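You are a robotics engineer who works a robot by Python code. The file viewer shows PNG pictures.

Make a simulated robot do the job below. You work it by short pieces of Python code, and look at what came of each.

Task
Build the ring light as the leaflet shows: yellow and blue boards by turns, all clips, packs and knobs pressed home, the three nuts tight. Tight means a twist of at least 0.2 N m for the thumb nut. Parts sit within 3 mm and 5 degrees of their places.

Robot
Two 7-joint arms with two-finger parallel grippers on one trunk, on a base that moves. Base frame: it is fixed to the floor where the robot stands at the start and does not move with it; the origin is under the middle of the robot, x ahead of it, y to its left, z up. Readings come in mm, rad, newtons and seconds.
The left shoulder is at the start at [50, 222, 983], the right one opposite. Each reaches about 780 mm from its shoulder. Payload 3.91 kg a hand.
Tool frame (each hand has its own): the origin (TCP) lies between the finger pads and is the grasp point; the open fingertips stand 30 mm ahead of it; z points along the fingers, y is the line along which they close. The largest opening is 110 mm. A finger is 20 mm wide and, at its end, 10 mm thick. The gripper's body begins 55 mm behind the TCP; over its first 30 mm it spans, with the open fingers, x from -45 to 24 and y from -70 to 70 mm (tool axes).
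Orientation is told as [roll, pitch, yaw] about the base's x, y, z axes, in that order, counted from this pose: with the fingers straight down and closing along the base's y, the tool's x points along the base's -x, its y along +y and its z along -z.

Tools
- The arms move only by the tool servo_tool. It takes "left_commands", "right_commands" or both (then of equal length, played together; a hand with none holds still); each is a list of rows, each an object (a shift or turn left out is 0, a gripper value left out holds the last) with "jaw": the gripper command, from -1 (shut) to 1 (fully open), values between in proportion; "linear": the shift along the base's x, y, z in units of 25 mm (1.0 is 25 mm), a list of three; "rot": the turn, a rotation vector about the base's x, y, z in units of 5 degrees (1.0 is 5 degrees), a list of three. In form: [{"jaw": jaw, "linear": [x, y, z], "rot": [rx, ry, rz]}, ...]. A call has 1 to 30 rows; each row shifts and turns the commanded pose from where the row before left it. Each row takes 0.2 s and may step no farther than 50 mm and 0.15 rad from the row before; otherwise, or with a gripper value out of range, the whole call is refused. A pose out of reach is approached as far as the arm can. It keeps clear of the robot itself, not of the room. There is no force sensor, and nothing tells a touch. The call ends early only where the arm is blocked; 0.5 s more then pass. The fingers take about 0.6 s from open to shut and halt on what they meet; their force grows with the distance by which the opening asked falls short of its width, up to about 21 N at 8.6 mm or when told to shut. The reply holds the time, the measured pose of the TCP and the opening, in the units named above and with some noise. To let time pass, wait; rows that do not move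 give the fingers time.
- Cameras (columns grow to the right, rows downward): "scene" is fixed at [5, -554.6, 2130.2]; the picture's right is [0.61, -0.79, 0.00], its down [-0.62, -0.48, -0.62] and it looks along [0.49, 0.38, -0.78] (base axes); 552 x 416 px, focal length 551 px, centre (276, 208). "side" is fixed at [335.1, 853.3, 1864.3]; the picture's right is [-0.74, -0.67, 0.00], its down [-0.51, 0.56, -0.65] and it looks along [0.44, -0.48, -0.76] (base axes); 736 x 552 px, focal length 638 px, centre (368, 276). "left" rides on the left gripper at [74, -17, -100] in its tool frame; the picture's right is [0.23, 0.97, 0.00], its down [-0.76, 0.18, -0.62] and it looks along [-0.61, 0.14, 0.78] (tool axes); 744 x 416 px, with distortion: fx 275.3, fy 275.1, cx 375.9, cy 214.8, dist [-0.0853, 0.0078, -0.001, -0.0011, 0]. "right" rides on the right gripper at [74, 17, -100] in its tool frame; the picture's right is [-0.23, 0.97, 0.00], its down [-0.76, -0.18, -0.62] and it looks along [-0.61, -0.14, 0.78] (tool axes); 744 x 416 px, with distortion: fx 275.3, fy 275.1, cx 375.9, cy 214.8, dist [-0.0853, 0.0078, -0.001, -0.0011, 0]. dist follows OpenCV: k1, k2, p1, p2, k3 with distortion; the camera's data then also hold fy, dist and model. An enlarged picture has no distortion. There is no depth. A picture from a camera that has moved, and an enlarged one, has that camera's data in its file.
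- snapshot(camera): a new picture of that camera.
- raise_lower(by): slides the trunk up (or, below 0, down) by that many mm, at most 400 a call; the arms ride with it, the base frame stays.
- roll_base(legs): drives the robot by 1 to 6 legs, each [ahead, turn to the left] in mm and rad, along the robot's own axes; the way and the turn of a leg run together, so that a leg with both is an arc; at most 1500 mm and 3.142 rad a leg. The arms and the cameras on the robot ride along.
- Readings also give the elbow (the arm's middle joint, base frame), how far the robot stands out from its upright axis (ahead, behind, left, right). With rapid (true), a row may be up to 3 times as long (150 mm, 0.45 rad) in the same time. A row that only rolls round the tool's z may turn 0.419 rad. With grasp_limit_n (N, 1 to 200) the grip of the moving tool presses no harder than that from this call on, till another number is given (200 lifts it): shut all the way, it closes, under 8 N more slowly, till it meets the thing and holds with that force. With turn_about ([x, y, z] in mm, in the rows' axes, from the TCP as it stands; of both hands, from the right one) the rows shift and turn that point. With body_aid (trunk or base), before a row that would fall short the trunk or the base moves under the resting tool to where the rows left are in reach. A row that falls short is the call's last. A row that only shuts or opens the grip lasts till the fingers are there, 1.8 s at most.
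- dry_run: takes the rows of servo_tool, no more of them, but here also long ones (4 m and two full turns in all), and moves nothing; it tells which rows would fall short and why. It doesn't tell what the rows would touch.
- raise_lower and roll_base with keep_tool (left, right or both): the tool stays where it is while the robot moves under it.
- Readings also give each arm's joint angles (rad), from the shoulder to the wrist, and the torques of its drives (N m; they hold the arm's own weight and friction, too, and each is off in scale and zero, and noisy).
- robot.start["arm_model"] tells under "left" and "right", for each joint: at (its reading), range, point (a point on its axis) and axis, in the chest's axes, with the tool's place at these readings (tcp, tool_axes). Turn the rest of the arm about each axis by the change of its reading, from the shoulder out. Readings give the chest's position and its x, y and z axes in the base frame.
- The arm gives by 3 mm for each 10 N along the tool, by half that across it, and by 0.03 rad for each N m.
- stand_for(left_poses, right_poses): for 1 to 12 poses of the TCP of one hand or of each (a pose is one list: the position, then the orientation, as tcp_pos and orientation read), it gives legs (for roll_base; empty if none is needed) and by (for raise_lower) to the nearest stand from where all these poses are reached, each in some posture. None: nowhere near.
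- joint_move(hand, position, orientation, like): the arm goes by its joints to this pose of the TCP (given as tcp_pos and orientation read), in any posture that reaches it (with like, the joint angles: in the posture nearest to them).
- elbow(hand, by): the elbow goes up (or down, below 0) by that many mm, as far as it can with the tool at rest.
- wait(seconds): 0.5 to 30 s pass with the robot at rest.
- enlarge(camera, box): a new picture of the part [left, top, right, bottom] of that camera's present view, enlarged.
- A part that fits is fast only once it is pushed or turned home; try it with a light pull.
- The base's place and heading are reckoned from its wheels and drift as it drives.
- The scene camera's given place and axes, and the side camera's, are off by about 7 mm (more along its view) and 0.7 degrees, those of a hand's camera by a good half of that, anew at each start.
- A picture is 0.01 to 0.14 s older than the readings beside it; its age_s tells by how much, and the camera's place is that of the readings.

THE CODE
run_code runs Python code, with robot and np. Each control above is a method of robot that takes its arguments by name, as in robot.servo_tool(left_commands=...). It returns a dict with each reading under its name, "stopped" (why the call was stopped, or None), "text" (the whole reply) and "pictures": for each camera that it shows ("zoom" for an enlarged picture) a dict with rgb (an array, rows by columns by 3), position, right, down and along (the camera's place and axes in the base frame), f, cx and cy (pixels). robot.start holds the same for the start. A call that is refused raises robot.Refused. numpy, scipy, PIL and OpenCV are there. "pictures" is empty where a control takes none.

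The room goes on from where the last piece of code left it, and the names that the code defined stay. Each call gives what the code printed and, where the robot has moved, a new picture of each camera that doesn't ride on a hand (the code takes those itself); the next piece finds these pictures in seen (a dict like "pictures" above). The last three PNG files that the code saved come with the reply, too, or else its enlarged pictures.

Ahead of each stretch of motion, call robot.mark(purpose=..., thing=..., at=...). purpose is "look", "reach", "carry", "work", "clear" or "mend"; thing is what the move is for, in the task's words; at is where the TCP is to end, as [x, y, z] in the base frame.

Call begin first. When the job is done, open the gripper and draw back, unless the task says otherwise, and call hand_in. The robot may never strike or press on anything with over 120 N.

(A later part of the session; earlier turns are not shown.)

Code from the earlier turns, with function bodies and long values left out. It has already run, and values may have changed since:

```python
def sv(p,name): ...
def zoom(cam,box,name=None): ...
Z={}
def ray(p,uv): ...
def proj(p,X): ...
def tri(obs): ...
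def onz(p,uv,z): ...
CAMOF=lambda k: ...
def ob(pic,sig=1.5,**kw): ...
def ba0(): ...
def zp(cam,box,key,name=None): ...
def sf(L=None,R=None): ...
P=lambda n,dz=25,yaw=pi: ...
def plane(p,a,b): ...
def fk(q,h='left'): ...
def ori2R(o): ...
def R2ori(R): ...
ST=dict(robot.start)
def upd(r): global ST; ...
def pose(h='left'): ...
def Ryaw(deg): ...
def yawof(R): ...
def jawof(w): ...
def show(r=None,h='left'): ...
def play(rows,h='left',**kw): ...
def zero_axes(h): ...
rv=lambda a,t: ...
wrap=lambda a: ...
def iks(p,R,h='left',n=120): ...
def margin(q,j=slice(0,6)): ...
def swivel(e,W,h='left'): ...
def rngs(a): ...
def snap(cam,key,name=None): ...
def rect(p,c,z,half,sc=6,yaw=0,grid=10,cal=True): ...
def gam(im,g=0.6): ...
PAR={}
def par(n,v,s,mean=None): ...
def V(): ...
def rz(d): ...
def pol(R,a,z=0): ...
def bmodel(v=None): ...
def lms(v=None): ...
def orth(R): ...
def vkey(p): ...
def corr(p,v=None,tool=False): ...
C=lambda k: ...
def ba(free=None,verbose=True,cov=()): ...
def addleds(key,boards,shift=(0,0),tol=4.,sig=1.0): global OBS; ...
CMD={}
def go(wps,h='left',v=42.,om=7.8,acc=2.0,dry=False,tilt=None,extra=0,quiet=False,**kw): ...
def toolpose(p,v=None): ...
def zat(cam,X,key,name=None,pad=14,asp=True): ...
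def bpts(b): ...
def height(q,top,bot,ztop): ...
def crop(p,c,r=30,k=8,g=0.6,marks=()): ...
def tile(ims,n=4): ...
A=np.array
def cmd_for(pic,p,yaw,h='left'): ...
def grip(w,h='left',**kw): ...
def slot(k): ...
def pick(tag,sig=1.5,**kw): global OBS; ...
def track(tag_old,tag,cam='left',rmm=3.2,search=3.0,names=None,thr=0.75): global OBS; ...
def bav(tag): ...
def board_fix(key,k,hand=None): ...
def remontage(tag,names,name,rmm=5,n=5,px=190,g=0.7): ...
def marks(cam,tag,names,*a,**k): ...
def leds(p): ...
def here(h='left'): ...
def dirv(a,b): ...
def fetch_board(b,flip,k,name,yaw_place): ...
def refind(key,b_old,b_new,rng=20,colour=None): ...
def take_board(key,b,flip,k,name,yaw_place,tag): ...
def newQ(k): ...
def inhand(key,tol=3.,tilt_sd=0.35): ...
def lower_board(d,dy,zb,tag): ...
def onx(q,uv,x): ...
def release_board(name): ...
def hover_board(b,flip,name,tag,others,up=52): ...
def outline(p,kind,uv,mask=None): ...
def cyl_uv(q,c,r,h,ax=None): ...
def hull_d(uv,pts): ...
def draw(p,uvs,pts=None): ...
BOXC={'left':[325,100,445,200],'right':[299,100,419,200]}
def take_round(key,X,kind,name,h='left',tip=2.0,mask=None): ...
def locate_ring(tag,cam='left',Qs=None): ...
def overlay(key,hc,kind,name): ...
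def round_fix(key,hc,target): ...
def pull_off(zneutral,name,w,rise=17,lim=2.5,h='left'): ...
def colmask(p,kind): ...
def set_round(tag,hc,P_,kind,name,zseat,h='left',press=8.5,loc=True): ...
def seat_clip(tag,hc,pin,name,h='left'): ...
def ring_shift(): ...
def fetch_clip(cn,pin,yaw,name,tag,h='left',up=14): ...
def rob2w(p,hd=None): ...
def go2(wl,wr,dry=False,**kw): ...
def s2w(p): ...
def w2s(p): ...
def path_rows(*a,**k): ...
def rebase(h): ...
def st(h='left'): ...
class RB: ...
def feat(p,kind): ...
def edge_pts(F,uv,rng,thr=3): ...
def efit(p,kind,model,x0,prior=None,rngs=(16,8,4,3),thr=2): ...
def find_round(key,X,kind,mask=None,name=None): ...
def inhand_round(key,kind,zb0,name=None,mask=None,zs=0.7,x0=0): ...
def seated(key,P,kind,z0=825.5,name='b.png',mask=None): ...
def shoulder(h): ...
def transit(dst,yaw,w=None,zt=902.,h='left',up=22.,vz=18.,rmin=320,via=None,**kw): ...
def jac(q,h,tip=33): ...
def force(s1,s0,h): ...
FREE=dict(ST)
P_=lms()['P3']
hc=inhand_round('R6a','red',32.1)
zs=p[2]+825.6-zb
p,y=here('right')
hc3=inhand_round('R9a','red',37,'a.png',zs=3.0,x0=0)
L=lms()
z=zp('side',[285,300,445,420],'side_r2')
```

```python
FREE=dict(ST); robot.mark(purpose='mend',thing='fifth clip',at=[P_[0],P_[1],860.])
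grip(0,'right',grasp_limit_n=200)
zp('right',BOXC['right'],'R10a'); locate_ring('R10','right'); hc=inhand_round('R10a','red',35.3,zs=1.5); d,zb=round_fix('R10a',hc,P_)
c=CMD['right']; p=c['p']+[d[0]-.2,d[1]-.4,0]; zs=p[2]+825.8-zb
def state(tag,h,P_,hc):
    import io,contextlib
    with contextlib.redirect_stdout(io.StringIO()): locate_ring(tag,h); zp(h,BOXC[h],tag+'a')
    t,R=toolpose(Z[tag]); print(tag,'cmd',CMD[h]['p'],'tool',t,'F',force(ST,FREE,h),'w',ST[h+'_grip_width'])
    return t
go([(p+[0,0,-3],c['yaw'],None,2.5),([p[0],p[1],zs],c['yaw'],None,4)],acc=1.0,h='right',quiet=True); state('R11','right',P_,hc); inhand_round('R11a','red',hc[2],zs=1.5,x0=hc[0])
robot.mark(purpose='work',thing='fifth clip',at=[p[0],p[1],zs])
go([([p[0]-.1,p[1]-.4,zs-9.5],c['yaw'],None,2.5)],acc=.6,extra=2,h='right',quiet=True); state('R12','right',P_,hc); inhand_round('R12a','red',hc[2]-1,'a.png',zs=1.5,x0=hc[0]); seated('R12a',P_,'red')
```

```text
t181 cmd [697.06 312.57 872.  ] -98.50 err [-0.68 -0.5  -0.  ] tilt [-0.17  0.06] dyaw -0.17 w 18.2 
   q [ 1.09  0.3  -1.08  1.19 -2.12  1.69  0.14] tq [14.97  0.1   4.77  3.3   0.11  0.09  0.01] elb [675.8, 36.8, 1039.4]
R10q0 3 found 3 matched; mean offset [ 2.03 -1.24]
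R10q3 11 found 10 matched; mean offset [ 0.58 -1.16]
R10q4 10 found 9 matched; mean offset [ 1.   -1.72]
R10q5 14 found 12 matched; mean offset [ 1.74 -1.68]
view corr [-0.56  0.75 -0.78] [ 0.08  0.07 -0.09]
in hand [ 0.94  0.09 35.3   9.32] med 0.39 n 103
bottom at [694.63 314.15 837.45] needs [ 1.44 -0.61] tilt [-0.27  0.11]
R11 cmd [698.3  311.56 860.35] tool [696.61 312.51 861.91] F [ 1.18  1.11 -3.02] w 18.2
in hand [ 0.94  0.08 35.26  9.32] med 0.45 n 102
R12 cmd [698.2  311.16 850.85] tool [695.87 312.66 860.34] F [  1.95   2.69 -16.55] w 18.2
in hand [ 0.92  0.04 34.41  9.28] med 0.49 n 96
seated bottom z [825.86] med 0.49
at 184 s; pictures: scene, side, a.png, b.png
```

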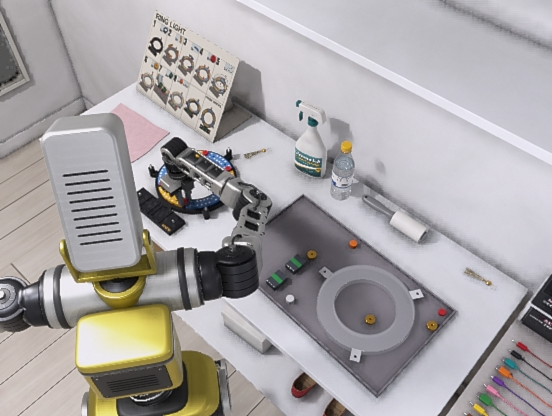

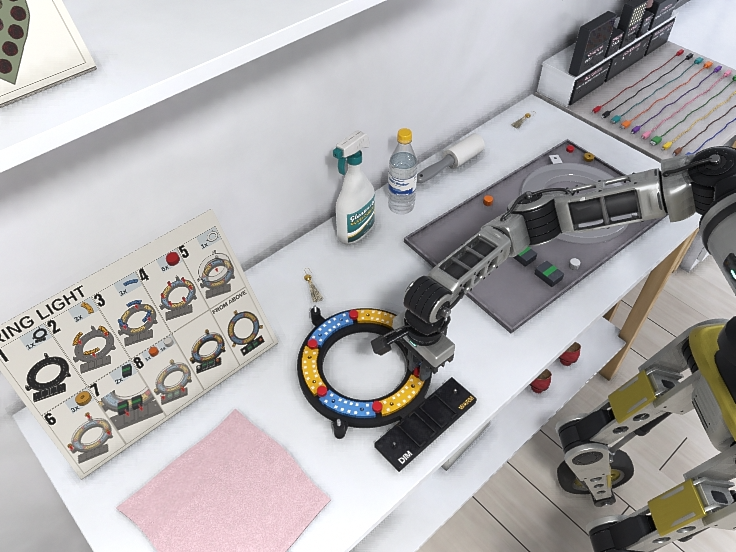

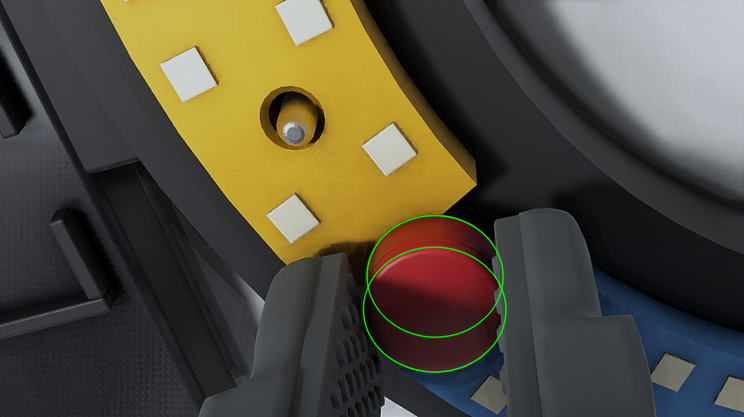

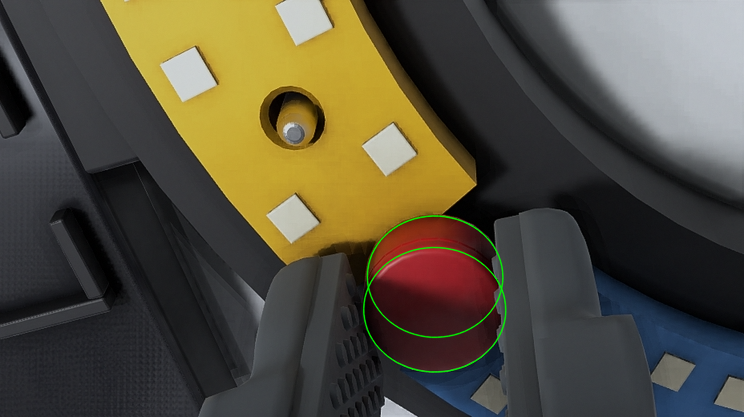

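```python
p,y=here('right'); robot.mark(purpose='work',thing='fifth clip',at=[p[0],p[1],862.])
go([([p[0],p[1]+.6,858.5],y,None,4),([p[0],p[1]+.7,862.3],y,None,2)],acc=.6,extra=1,h='right',quiet=True); state('R13','right',P_,hc); inhand_round('R13a','red',34.4,'a.png',zs=1.5,x0=hc[0]); seated('R13a',P_,'red',z0=826.5)
```

```text
R13 cmd [698.2  311.86 862.3 ] tool [696.   312.86 860.5 ] F [ 2.56 -1.18  4.49] w 18.2
in hand [ 0.76  0.09 34.66  9.3 ] med 0.50 n 99
seated bottom z [825.98] med 0.46
at 185 s; pictures: scene, side, a.png, b.png
```

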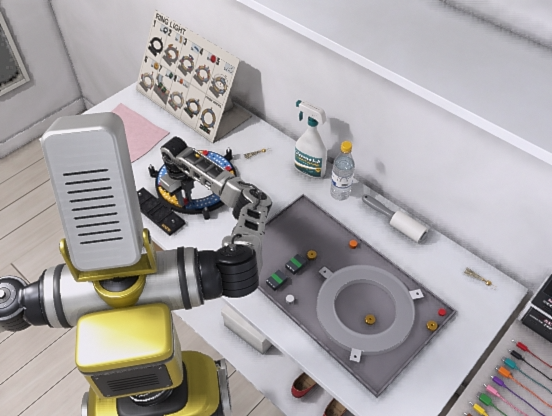

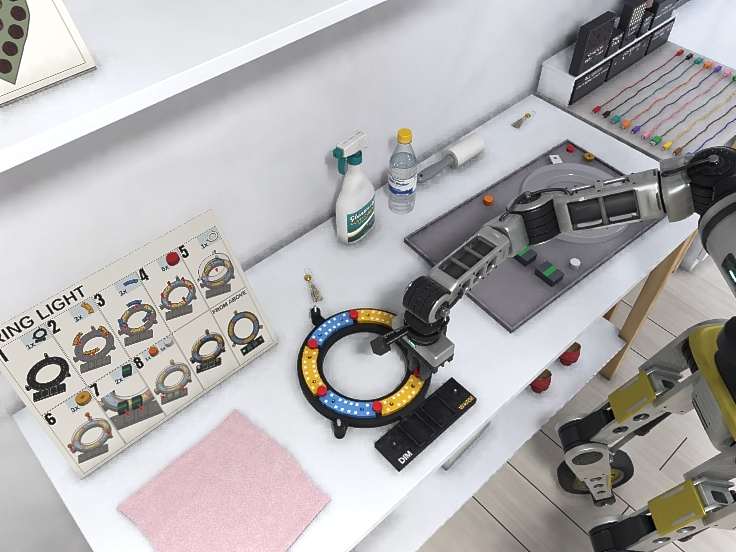

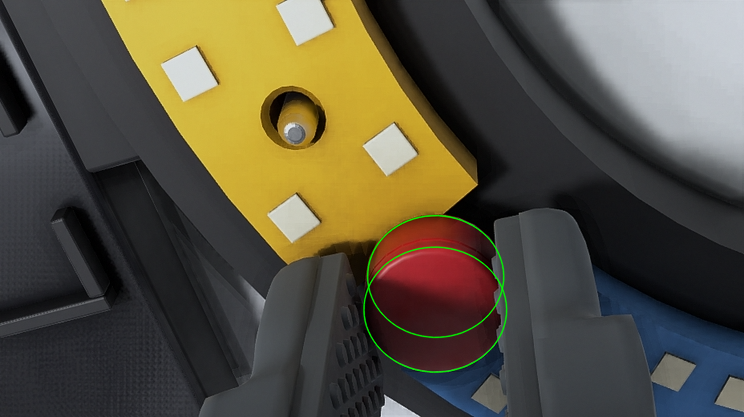

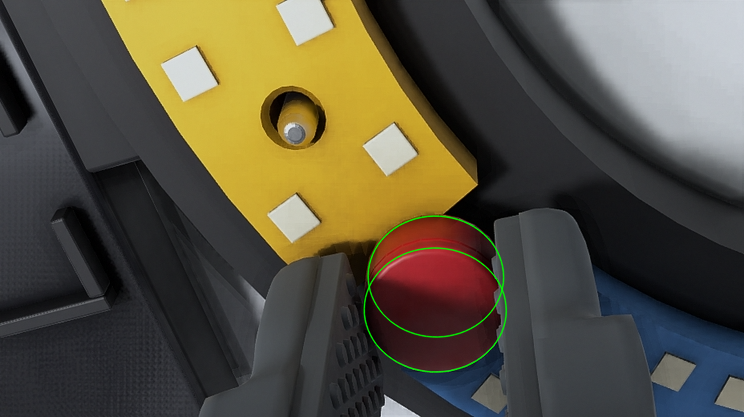

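```python
p,y=here('right'); robot.mark(purpose='clear',thing='fifth clip',at=p+[0,0,35]); grip(26,'right')
c=PAR['c5']['v']; robot.mark(purpose='reach',thing='sixth clip',at=[c[0],c[1],838.])
transit([c[0],c[1],856],-98.5,w=25,up=40,h='right',zt=908)
snap('right','R14','a.png'); zp('right',BOXC['right'],'R14h'); find_round('R14h',c,'red',name='b.png')
z=zp('right',[300,90,500,220],'R14b'); sv(rect(z,c,811,45,sc=7,yaw=-9,grid=5),'c.png')
```

```text
t186 cmd [698.2  311.86 862.3 ] -98.50 err [0.28 0.16 1.6 ] tilt [-0.23 -0.11] dyaw -0.05 w 26.0 
   q [ 1.09  0.29 -1.09  1.17 -2.12  1.67  0.12] tq [15.18  0.32  4.6   3.66  0.08  0.14  0.06] elb [678.2, 37.3, 1039.3]
t192 cmd [ 833.76 -483.38  856.  ] -98.50 err [-0.98  0.24  2.3 ] tilt [-0.11  0.  ] dyaw 0.06 w 26.0 
   q [ 1.04  1.85 -2.03  0.87 -0.72  1.01 -1.89] tq [-0.88  8.11  2.68 -2.91  0.1   0.02  0.04] elb [623.2, -353.2, 1190.4]
found [ 832.78 -484.01    9.34] med 0.49 n 136 minus tool [-1.66  0.83] tool z 857.9487448663516
at 192 s; pictures: scene, side, a.png, b.png, c.png
```

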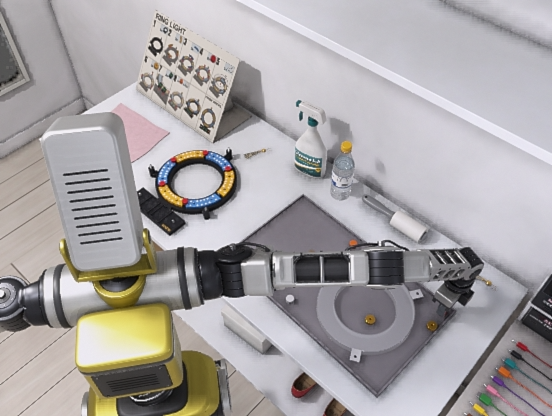

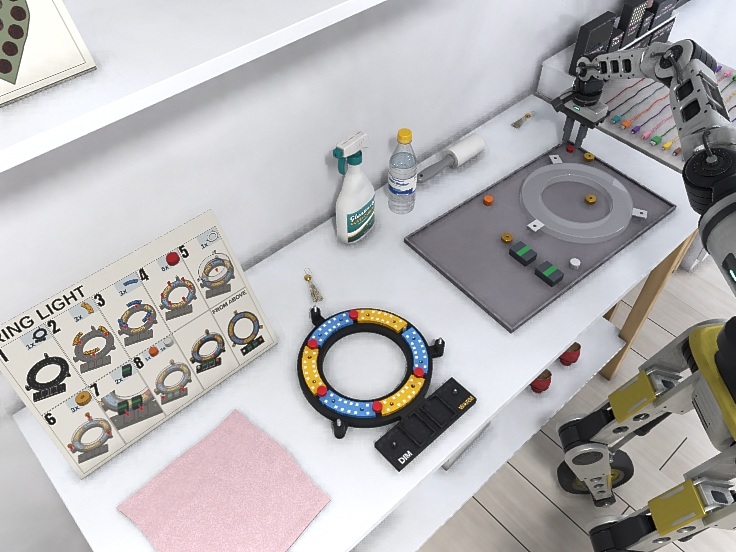

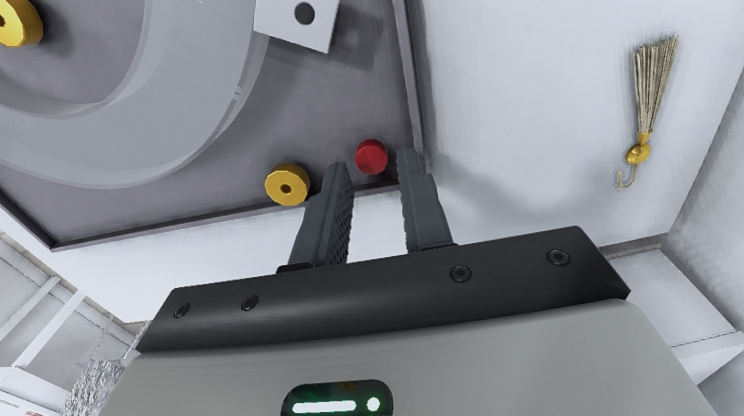

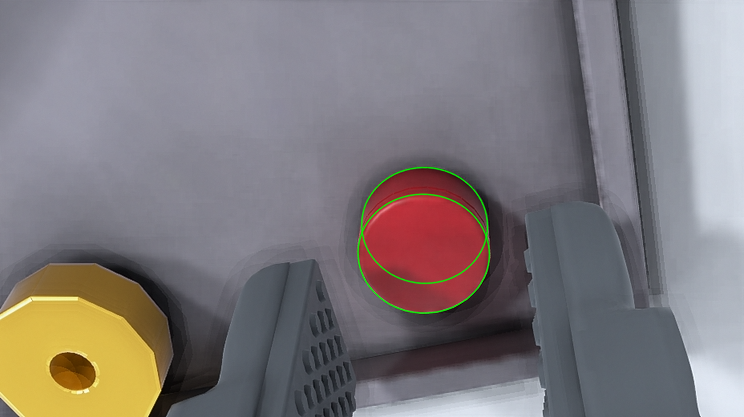

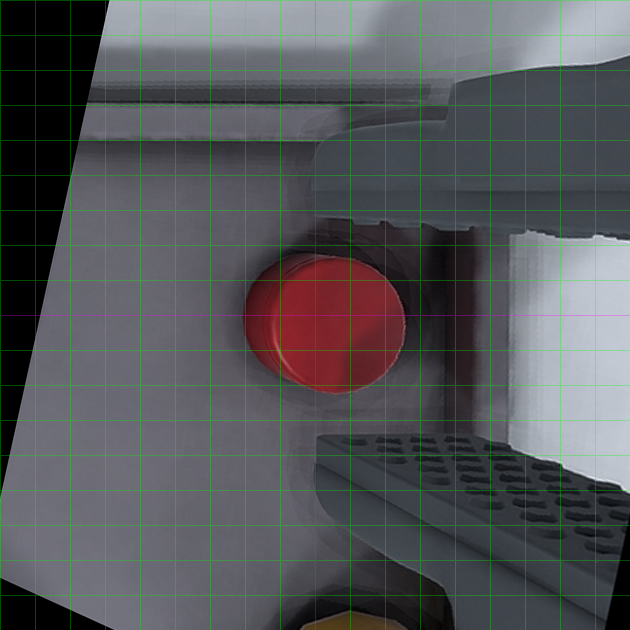

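```python
take_round('R14h',c,'red','sixth clip',h='right',tip=3.2)
zp('right',BOXC['right'],'R15g'); hc=inhand_round('R15g','red',33.7,'a.png')
P_=lms()['P4']; robot.mark(purpose='carry',thing='sixth clip',at=[P_[0],P_[1],859.])
transit([P_[0]+1,P_[1]+.5,872],-150,up=35,h='right',zt=908)
FREE=dict(ST)
locate_ring('R16','right'); zp('right',BOXC['right'],'R16a'); overlay('R16a',hc,'red','b.png'); sv(Z['R16'],'c.png'); round_fix('R16a',hc,P_)
```

```text
found [ 832.78 -484.01    9.34] med 0.49 n 136 minus tool [-1.66  0.83] tool z 857.9487448663516
t193 cmd [ 832.1  -482.55  838.55] -98.50 err [ 0.09 -0.07  1.65] tilt [-0.11  0.  ] dyaw 0.06 w 26.0 
   q [ 1.06  1.81 -2.12  0.86 -0.67  0.96 -1.91] tq [-0.67  7.66  2.21 -2.65  0.11  0.03  0.03] elb [629.3, -345.3, 1183.4]
t193 cmd [ 832.1  -482.55  838.55] -98.50 err [0.19 0.03 1.65] tilt [-0.11  0.  ] dyaw 0.06 w 18.0 
   q [ 1.06  1.81 -2.12  0.86 -0.67  0.96 -1.91] tq [-0.81  7.51  2.29 -2.93  0.09  0.09  0.03] elb [629.3, -345.3, 1183.4]
in hand [-0.82  0.03 33.74  9.27] med 0.46 n 98
t199 cmd [782.86 251.55 872.  ] -150.00 err [0.72 1.1  1.2 ] tilt [-0.29 -0.06] dyaw 0.11 w 18.0 
   q [ 1.05  0.47 -0.96  1.18 -2.13  1.69  0.81] tq [14.62  0.82  4.51  3.32  0.04  0.01 -0.01] elb [699.4, -13.0, 1039.8]
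R16q2 12 found 10 matched; mean offset [-1.7   0.79]
R16q3 14 found 12 matched; mean offset [-1.46  0.46]
R16q4 4 found 3 matched; mean offset [-1.28  0.32]
R16q5 10 found 9 matched; mean offset [-0.86  0.74]
view corr [ 0.78 -0.73 -0.04] [-0.02 -0.06 -0.18]
bottom at [779.81 252.01 839.37] needs [ 2.04 -0.96] tilt [-0.34 -0.04]
at 199 s; pictures: scene, side, a.png, b.png, c.png
```

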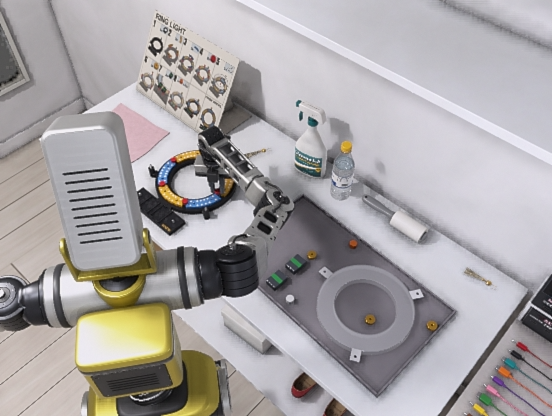

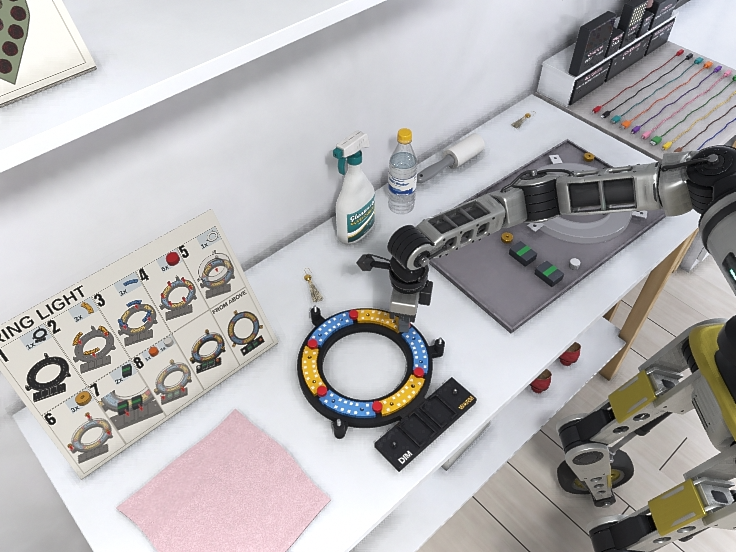

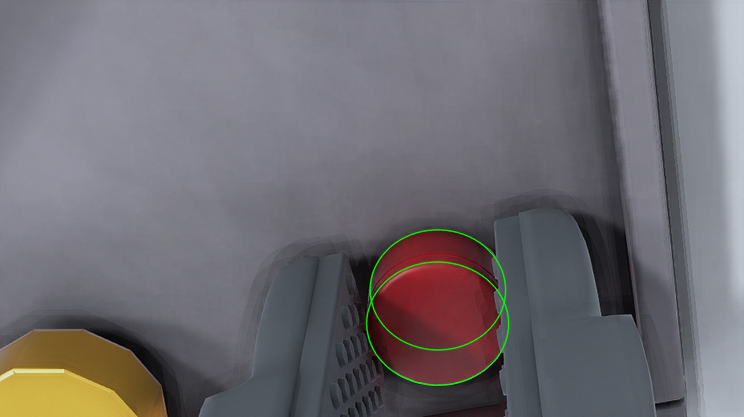

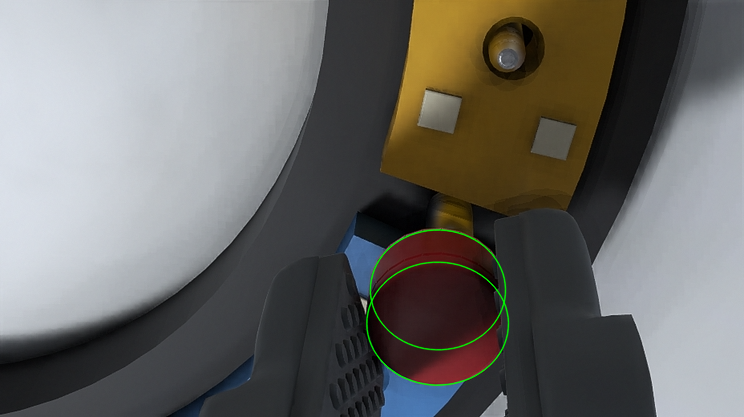

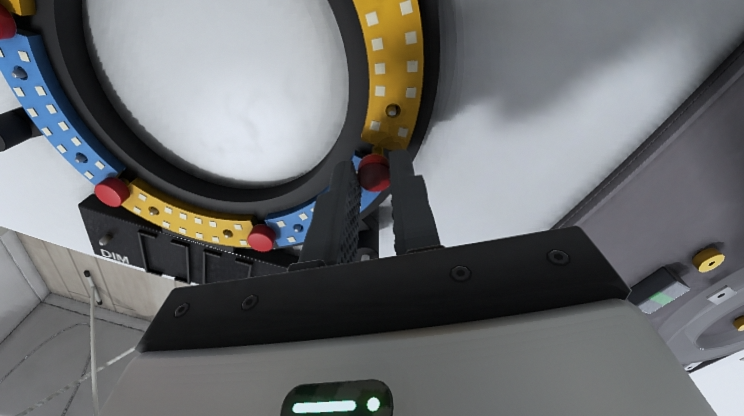

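```python
import io,contextlib
def quiet(f,*a,**k):
    with contextlib.redirect_stdout(io.StringIO()): return f(*a,**k)
def press_and_pull(tag,h,P_,kind,name,zs,z0,press=9.5,comp=(0,0),look=None):
    look=look or (lambda t:(state(t,h,P_,None),seated(t+'a',P_,kind,z0=z0)))
    F=force(ST,FREE,h); p,y=here(h); p[:2]-=np.clip(F[:2]/3.5,-1.2,1.2)*(np.linalg.norm(F[:2])>1.2)
    robot.mark(purpose='work',thing=name,at=[p[0],p[1],zs])
    go([([p[0]+comp[0],p[1]+comp[1],zs-press],y,None,2.5)],acc=.6,extra=2,h=h,quiet=True); t1,z1=look(tag+'p')
    zn=t1[2]-ZOFF[h]
    go([([p[0],p[1],zn-1.3],y,None,4),([p[0],p[1],zn+2.6],y,None,2)],acc=.6,extra=1,h=h,quiet=True); t2,z2=look(tag+'u')
    print('rose by %.2f'%(t2[2]-t1[2])); return t2[2]-t1[2]
ZOFF={'right':0.6,'left':0.0}
d,zb=round_fix('R16a',hc,P_); c=CMD['right']; p=c['p']+[d[0]-.4,d[1]-.5,0]; zs=p[2]+825.9-zb
go([(p+[0,0,-3],c['yaw'],None,2.5),([p[0],p[1],zs],c['yaw'],None,4)],acc=1.0,h='right',quiet=True); t=state('R17','right',P_,hc); z=seated('R17a',P_,'red',z0=826.5,name='a.png')
assert t[2]-hc[2]<828.5
press_and_pull('R17','right',P_,'red','sixth clip',zs,826,comp=(-.4,-.4))
```

```text
bottom at [779.81 252.01 839.37] needs [ 2.04 -0.96] tilt [-0.34 -0.04]
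R17 cmd [784.5  250.1  858.53] tool [782.89 251.28 860.18] F [ 1.18 -2.86 -1.38] w 18.0
seated bottom z [826.04] med 0.84
R17p cmd [783.77 250.51 849.03] tool [782.6  251.47 859.66] F [ -0.21   0.67 -15.2 ] w 18.0
seated bottom z [825.94] med 0.97
R17u cmd [784.17 250.91 861.66] tool [782.67 251.63 859.72] F [-0.98 -0.85  7.38] w 18.1
seated bottom z [826.05] med 0.54
rose by 0.06
at 203 s; pictures: scene, side, a.png, b.png
```

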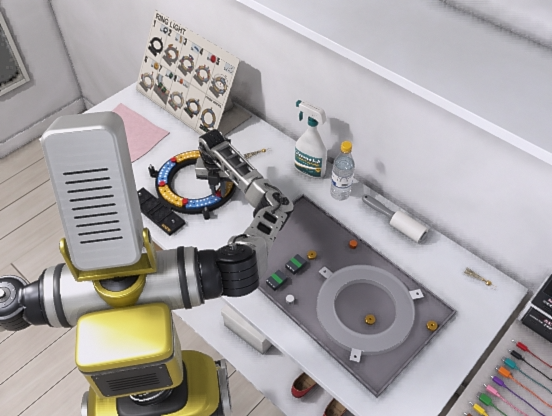

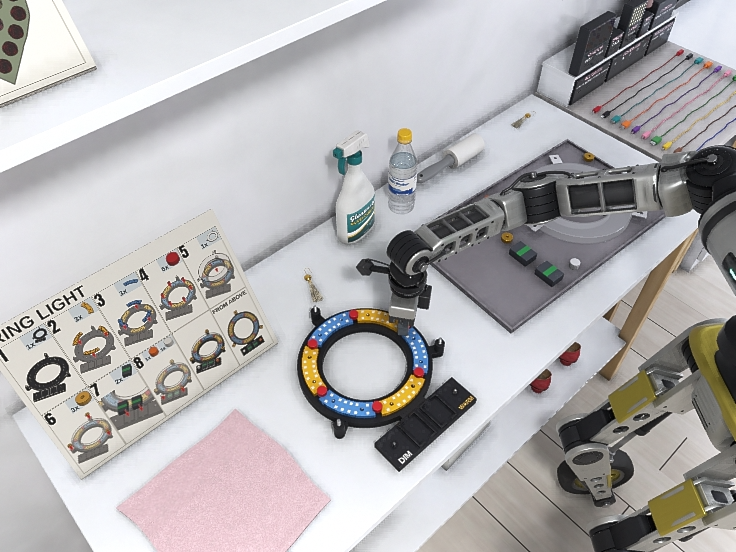

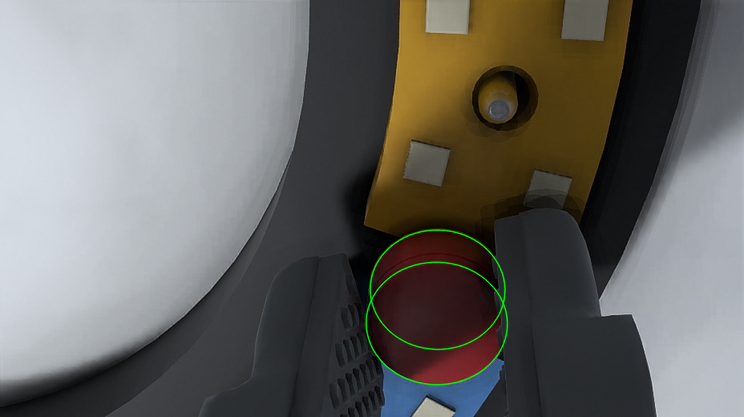

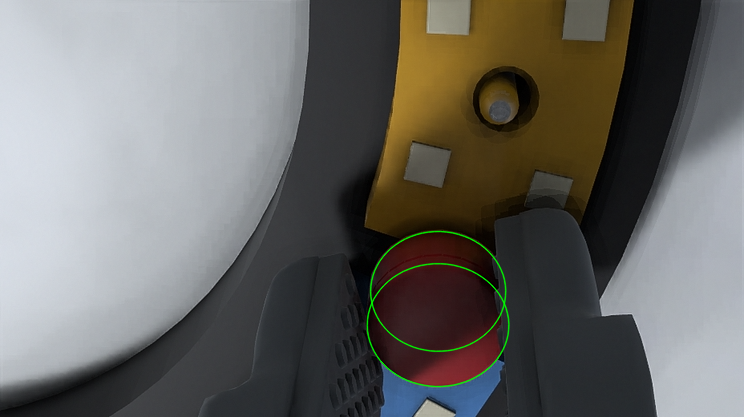

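```python
p,y=here('right'); hd=np.degrees(ST['robot x, y, heading'][2]); RP=s2w(rz(hd)@A([420,-250,0])+[*ST['chest position'][:2],1000])
robot.mark(purpose='clear',thing='sixth clip',at=RP); grip(27,'right')
go([(p+[0,0,30],y,27,18),(RP,y+20,60,30)],h='right')
zp('side',[285,300,445,440],'side_r3','b.png'); ring_shift()
P_=lms()['P5']; robot.mark(purpose='reach',thing='second clip, for the steady pull',at=[P_[0],P_[1],858.])
r=upd(robot.roll_base(legs=[[0,-1.61]])); print(r['text'])
STAND=4; par('stand4',[0,0,0],[5,5,2.5]); snap('left','L40','a.png')
```

```text
t204 cmd [784.17 250.91 861.66] -150.00 err [-0.5   1.24  1.44] tilt [0. 0.] dyaw 0.05 w 27.2 
   q [ 1.04  0.47 -0.97  1.16 -2.14  1.67  0.8 ] tq [14.49  1.47  4.6   3.59  0.14  0.09  0.03] elb [696.0, -12.2, 1035.1]
t206 cmd [ 721.51  133.57 1000.  ] -130.00 err [0.49 0.34 2.2 ] tilt [ 0.11 -0.06] dyaw -0.18 w 59.0 
   q [ 1.27  0.95 -1.1   1.9  -1.67  1.84  0.83] tq [11.21  1.65  5.9   1.5   0.16  0.16  0.04] elb [740.3, -129.0, 1119.8]
ring shift mm [('DIM', 0.99, [0.5, 0.0]), ('WARM', 0.99, [0.2, -0.3]), ('S1', 0.99, [0.3, 0.2]), ('S0', 0.99, [-0.3, 0.3]), ('S2', 1.0, [-0.2, -0.2])]
time_s: 210.8
left_tcp_pos: [751.6, 69.5, 989.3]
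left_orientation: [0.0, 0.002, 1.847]
left_grip_width: 39.9
left_joint angles: [1.744, 1.644, -1.682, 2.14, -1.548, 1.628, -0.026]
left_joint torques: [4.21, -1.38, 4.76, 0.46, -0.03, -0.09, -0.05]
left_elbow: [646.0, 339.7, 1162.8]
right_tcp_pos: [375.6, -473.5, 1002.2]
right_orientation: [0.001, -0.004, 2.432]
right_grip_width: 59.0
right_joint angles: [1.267, 0.951, -1.096, 1.895, -1.667, 1.84, 0.826]
right_joint torques: [11.16, 1.4, 5.9, 1.56, 0.09, 0.07, -0.02]
right_elbow: [95.5, -486.8, 1117.8]
trunk travel left (down, up): [-407.0, 76.0]
robot x, y, heading: [246.6, -0.1, -0.77]
stands out: [523.0, 293.0, 581.0, 525.0]
chest position: [248.6, 0.8, 1165.2]
chest axes: [[0.7158, -0.6983, 0.0], [0.6983, 0.7158, -0.0001], [0.0, 0.0001, 1.0]]
at 211 s; pictures: scene, side, b.png, a.png
```

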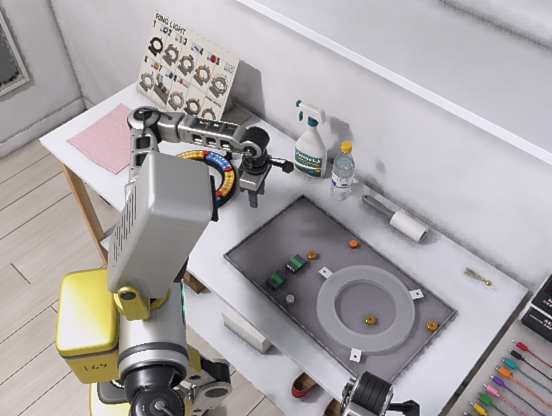

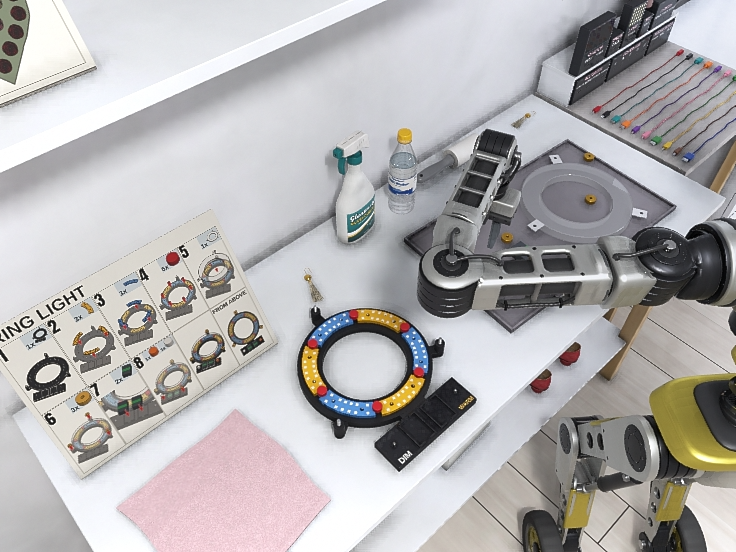

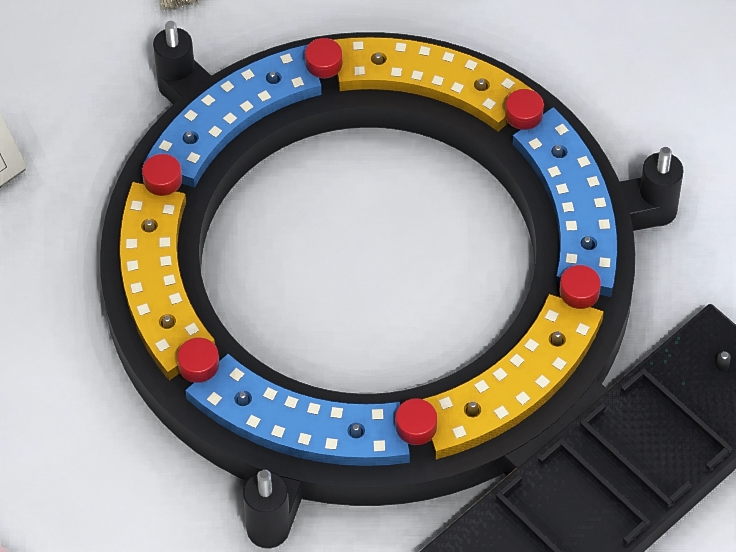

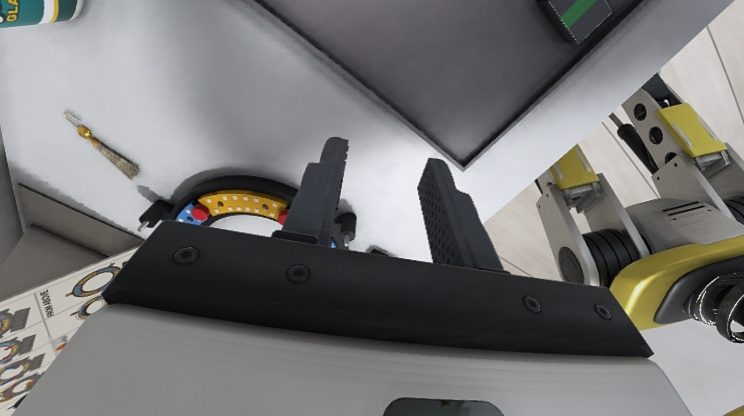

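```python
def relocate(keys,stand):
    """coarse search of the stand's turn from LEDs, then fit"""
    L=lms(); X=A([L[f'Q{k}.{j}'] for k in range(6) for j in range(12)]); best=(-1,); D={k:leds(Z[k]) for k in keys}
    for th in np.arange(-3,3,.05):
        PAR[stand]['v']=A([0,0,th]); sc=0
        for k in keys:
            q=C(k)
            for u in D[k]: sc+=max(0,1-(np.linalg.norm(X[:,:2]-onz(q,u[:2],X[0,2])[:2],axis=1).min()/4)**2)
        if sc>best[0]: best=(sc,th)
    print(best,sum(len(d) for d in D.values())); PAR[stand]['v']=A([0,0,best[1]])
    for k in keys: addleds(k,[f'Q{i}' for i in range(6)],tol=5,sig=1.5)
zp('left',[165,180,300,240],'L40a','b.png'); relocate(['L40a'],'stand4'); marks('left','L40',['S0','S2'],rmm=10,n=2);
```

```text
(np.float64(13.58609906798563), np.float64(0.1499999999999888)) 17
L40a 17 found 14 matched; mean offset [0.45 0.03]
L40 ['S0', 'S2']
at 211 s; pictures: b.png, a.png
```

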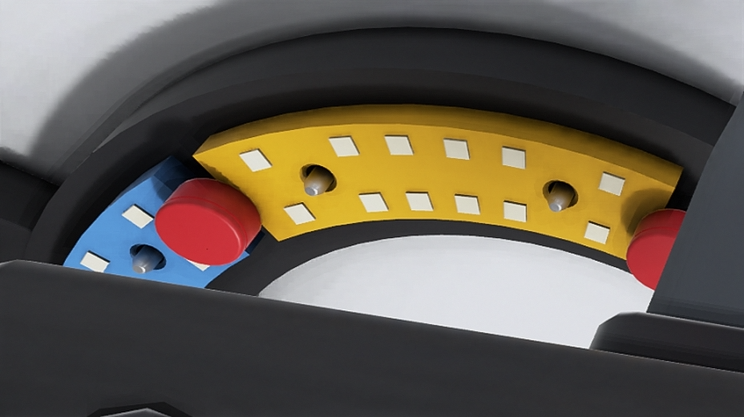

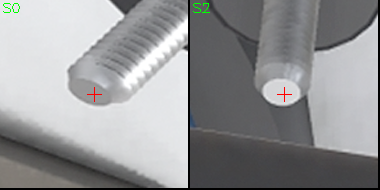

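```python
pick('L40',2,S0=(91,93),S2=(282,92)); PAR['stand4']['s']=A([2,2,2.5])
ba(free=lambda n:n in('stand4',vkey(Z['L40'])),verbose=False,cov=['stand4']); SA=PAR['stand4']['v'].copy(); rebase('left')
def retest(pin,yaw,name,tag,first=False):
    global FREE
    P_=lms()[pin]; robot.mark(purpose='reach',thing=name,at=[P_[0],P_[1],859.]); p,y=here()
    if first: go([([P_[0]-12,P_[1]-25,900],yaw,27),([P_[0],P_[1],884],yaw,27,20),([P_[0],P_[1],871],yaw,27,10)],acc=1.8,quiet=True,grasp_limit_n=200)
    else: transit([P_[0],P_[1],871],yaw,zt=878,up=16,vz=10,quiet=True)
    FREE=dict(ST); t=state(tag,'left',P_,None); d=P_[:2]-t[:2]; assert np.linalg.norm(d)<4
    p,y=here(); p=p+[d[0],d[1],858.6-t[2]]
    go([(p+[0,0,8],y,None,5),(p,y,None,6)],acc=1,quiet=True); quiet(grip,0)
    t1=state(tag+'g','left',P_,None); assert 17<ST['left_grip_width']<19.5
    robot.mark(purpose='work',thing=name,at=[P_[0],P_[1],861.])
    go([([p[0],p[1],p[2]+3.2],y,None,2)],acc=.6,extra=1,quiet=True); t2=state(tag+'u','left',P_,None); z=seated(tag+'ua',P_,'red',z0=826.5)
    print(name,'rose by %.2f'%(t2[2]-t1[2])); return t2[2]-t1[2]
retest('P5',90,'second clip','L41',True)
```

```text
stand4 [-0.62  0.45  0.11] +- [0.97 1.39 0.13]
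L41 cmd [878.87 294.11 871.  ] tool [878.92 295.04 871.75] F [0. 0. 0.] w 26.8
L41g cmd [878.82 293.17 857.85] tool [878.77 293.9  858.36] F [-0.39  0.32 -0.49] w 18.1
L41u cmd [878.82 293.17 861.05] tool [878.87 293.89 858.47] F [-0.47  1.27  7.86] w 18.1
seated bottom z [826.01] med 0.59
second clip rose by 0.11
at 216 s; pictures: scene, side, b.png
```

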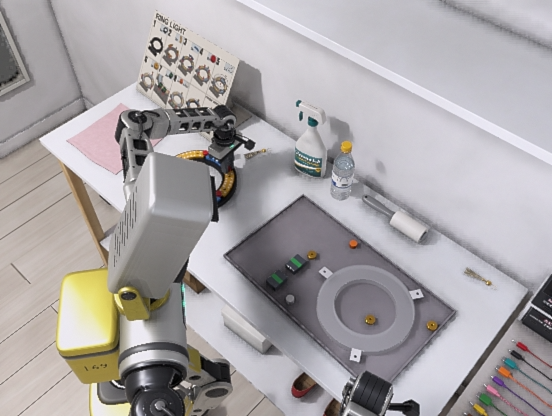

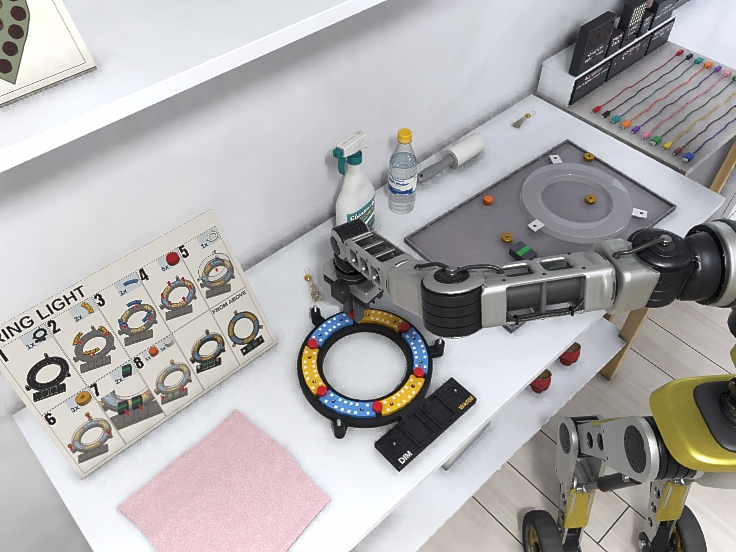

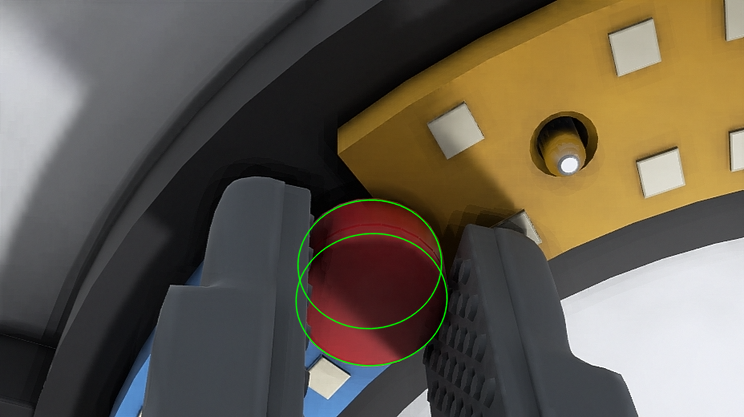

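```python
def letgo(name,w,h='left',**kw):
    p,y=here(h); robot.mark(purpose='clear',thing=name,at=p+[0,0,18]); quiet(grip,w,h,**kw)
letgo('second clip',27); state('L41r','left',None,None)
for pin,yaw,name,tag in[('P0',114,'fourth clip','L42'),('P1',155,'third clip','L43'),('P2',200,'first clip','L44')]:
    if retest(pin,yaw,name,tag)>0.9: break
    if pin!='P2': letgo(name,27); state(tag+'r','left',None,None)
```

```text
L41r cmd [878.82 293.17 861.05] tool [879.25 294.11 862.02] F [-0.76  0.26  1.61] w 27.1
L42 cmd [890.09 399.64 871.  ] tool [889.67 401.16 871.69] F [0. 0. 0.] w 27.1
L42g cmd [890.5  398.13 857.91] tool [889.89 399.99 858.17] F [-1.11 -0.03 -0.67] w 18.2
L42u cmd [890.5  398.13 861.11] tool [889.98 400.   858.24] F [-0.7   0.85  7.68] w 17.8
seated bottom z [825.99] med 0.49
fourth clip rose by 0.07
L42r cmd [890.5  398.13 861.11] tool [890.18 400.01 860.75] F [-0.88  0.53  0.5 ] w 26.9
L43 cmd [804.3  462.13 871.  ] tool [803.65 462.43 871.66] F [0. 0. 0.] w 26.9
L43g cmd [804.95 461.83 857.94] tool [804.28 462.3  857.86] F [2.   2.97 0.52] w 17.6
L43u cmd [804.95 461.83 861.14] tool [804.3  462.27 857.87] F [1.89 2.16 6.82] w 17.6
seated bottom z [825.79] med 0.44
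third clip rose by 0.01
L43r cmd [804.95 461.83 861.14] tool [805.3  462.92 861.04] F [-0.11  0.31 -0.47] w 26.8
L44 cmd [707.29 419.08 871.  ] tool [706.08 420.24 871.16] F [0. 0. 0.] w 26.8
L44g cmd [708.5  417.91 858.44] tool [706.99 418.87 859.04] F [ 0.66 -0.28 -2.93] w 17.6
L44u cmd [708.5  417.91 861.64] tool [707.02 418.69 862.48] F [-0.1   0.27  0.63] w 17.6
seated bottom z [829.51] med 0.53
first clip rose by 3.43
at 233 s; pictures: scene, side, b.png
```

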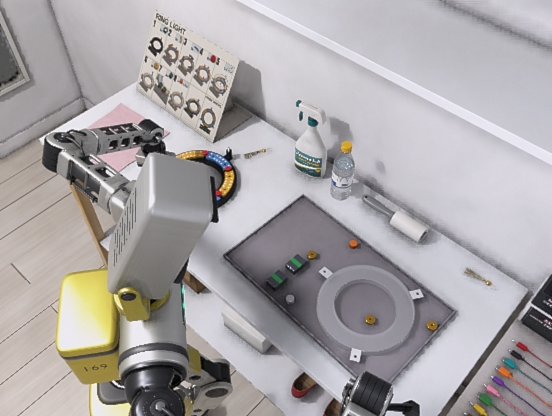

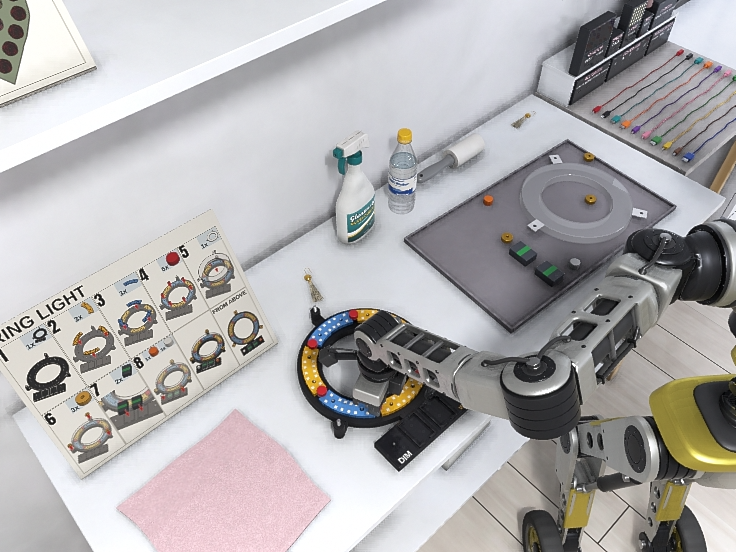

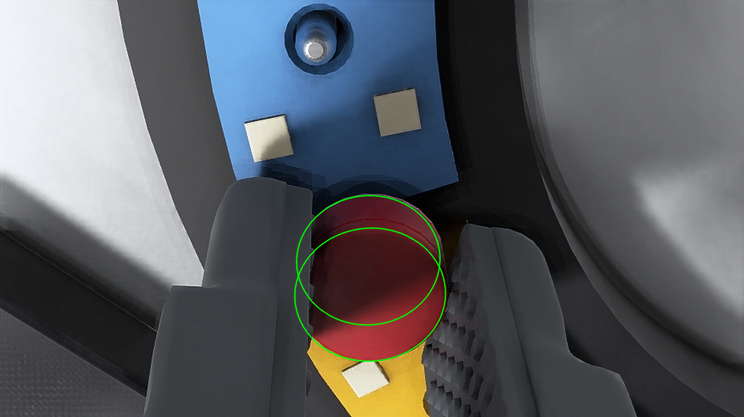

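```python
def redo(tag,h,P_,kind,name,z0,zin,lift=11,press=9.5,comp=(0,0)):
    global FREE
    p,y=here(h); robot.mark(purpose='mend',thing=name,at=[p[0],p[1],p[2]-3])
    go([(p+[0,0,lift],y,None,5)],acc=.8,h=h,quiet=True); FREE=dict(ST); state(tag,h,P_,None); hc=inhand_round(tag+'a',kind,zin)
    d,zb=round_fix(tag+'a',hc,P_); p,y=here(h); p=p+[d[0],d[1],0]; zs=p[2]+z0-zb
    go([(p+[0,0,-3],y,None,2.5),([p[0],p[1],zs],y,None,4)],acc=1.0,h=h,quiet=True); t=state(tag+'s',h,P_,hc); assert t[2]-hc[2]<z0+2.6
    return press_and_pull(tag,h,P_,kind,name,zs,z0,press=press,comp=comp)
redo('L45','left',lms()['P2'],'red','first clip',825.9,33.1)
```

```text
L45 cmd [708.5  417.91 872.64] tool [706.76 419.82 872.94] F [0. 0. 0.] w 17.6
in hand [ 0.34  0.01 33.08  9.28] med 0.49 n 96
bottom at [707.15 420.06 839.86] needs [ 0.14 -0.98] tilt [-0.17  0.19]
L45s cmd [708.64 416.93 858.68] tool [707.21 418.38 859.85] F [ 2.09 -0.59 -6.95] w 17.6
L45p cmd [708.04 417.1  849.18] tool [707.15 418.86 856.76] F [  2.52  -1.16 -18.64] w 17.6
seated bottom z [825.82] med 0.00
L45u cmd [708.04 417.1  859.36] tool [707.43 418.2  860.32] F [ 0.82 -1.15  1.  ] w 17.6
seated bottom z [829.04] med 1.00
rose by 3.57
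at 238 s; pictures: scene, side, b.png
```

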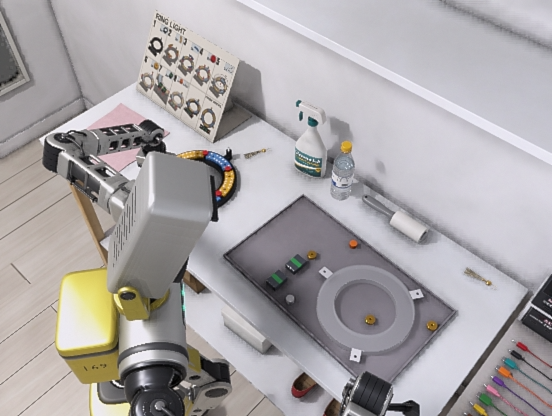

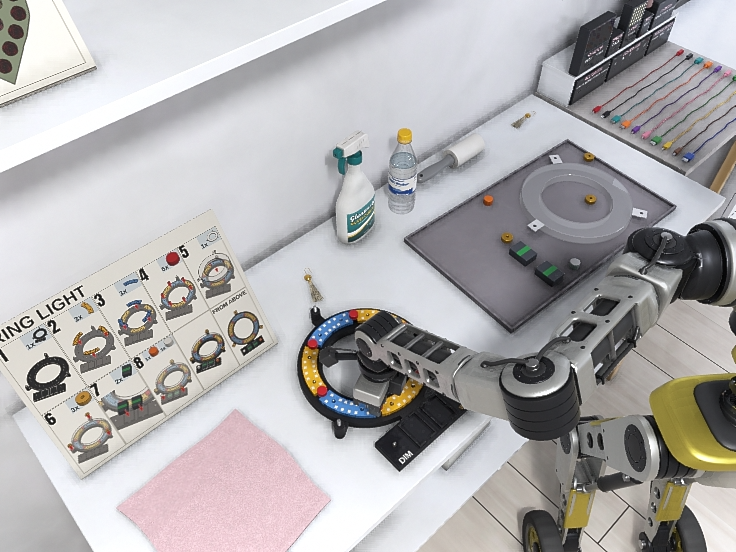

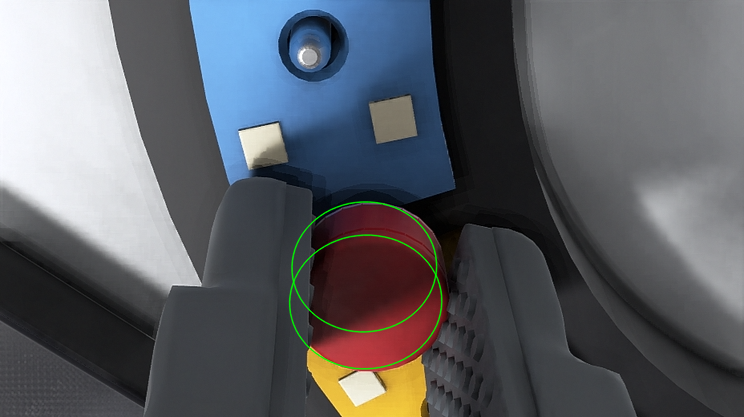

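```python
def top_press(tag,h,P_,ztop,name,wopen,push=14.,wshut=6):
    """from the grip on a part that sits on its seat: let go, press on its top"""
    p,y=here(h); t=toolpose(Z[tag])[0]; off=p-t; zc=ztop+30+off[2]*0+0   # tool height at which the tips touch the top
    quiet(grip,wopen,h); robot.mark(purpose='work',thing=name,at=[P_[0],P_[1],zc])
    xy=P_[:2]+off[:2]
    go([([p[0],p[1],zc+3.5],y,wopen,5)],acc=.6,h=h,quiet=True); quiet(grip,wshut,h)
    go([([xy[0],xy[1],zc+1],y,None,3),([xy[0],xy[1],zc-push],y,None,3.5)],acc=.6,extra=2,h=h,quiet=True)
    state(tag+'t',h,P_,None)
    return xy,zc
P_=lms()['P2']; p,y=here(); robot.mark(purpose='mend',thing='first clip',at=[p[0],p[1],857.])
go([(p+[0,0,13],y,None,5)],acc=.8,quiet=True); FREE=dict(ST); state('L46','left',P_,None); hc=inhand_round('L46a','red',31.0,'a.png')
d,zb=round_fix('L46a',hc,P_); p,y=here(); p=p+[d[0],d[1],0]; zs=p[2]+825.9-zb
go([(p+[0,0,-3],y,None,2.5),([p[0],p[1],zs-1],y,None,4)],acc=1.0,quiet=True); t=state('L46s','left',P_,hc); assert t[2]-hc[2]<828.5
xy,zc=top_press('L46s','left',P_,834.9,'first clip',25); sv(Z['L46sta'],'b.png')
```

```text
L46 cmd [708.04 417.1  872.36] tool [707.96 418.07 872.86] F [0. 0. 0.] w 17.6
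in hand [ 0.17  0.   30.9   9.3 ] med 0.33 n 90
bottom at [708.19 418.23 841.96] needs [-0.9   0.85] tilt [-0.14  0.17]
L46s cmd [707.14 417.95 855.3 ] tool [707.11 418.97 856.78] F [ 0.84  0.92 -5.58] w 17.6
L46st cmd [707.32 418.06 850.9 ] tool [706.75 418.71 865.5 ] F [  3.27  -0.73 -34.88] w 5.0
at 245 s; pictures: scene, side, a.png, b.png
```

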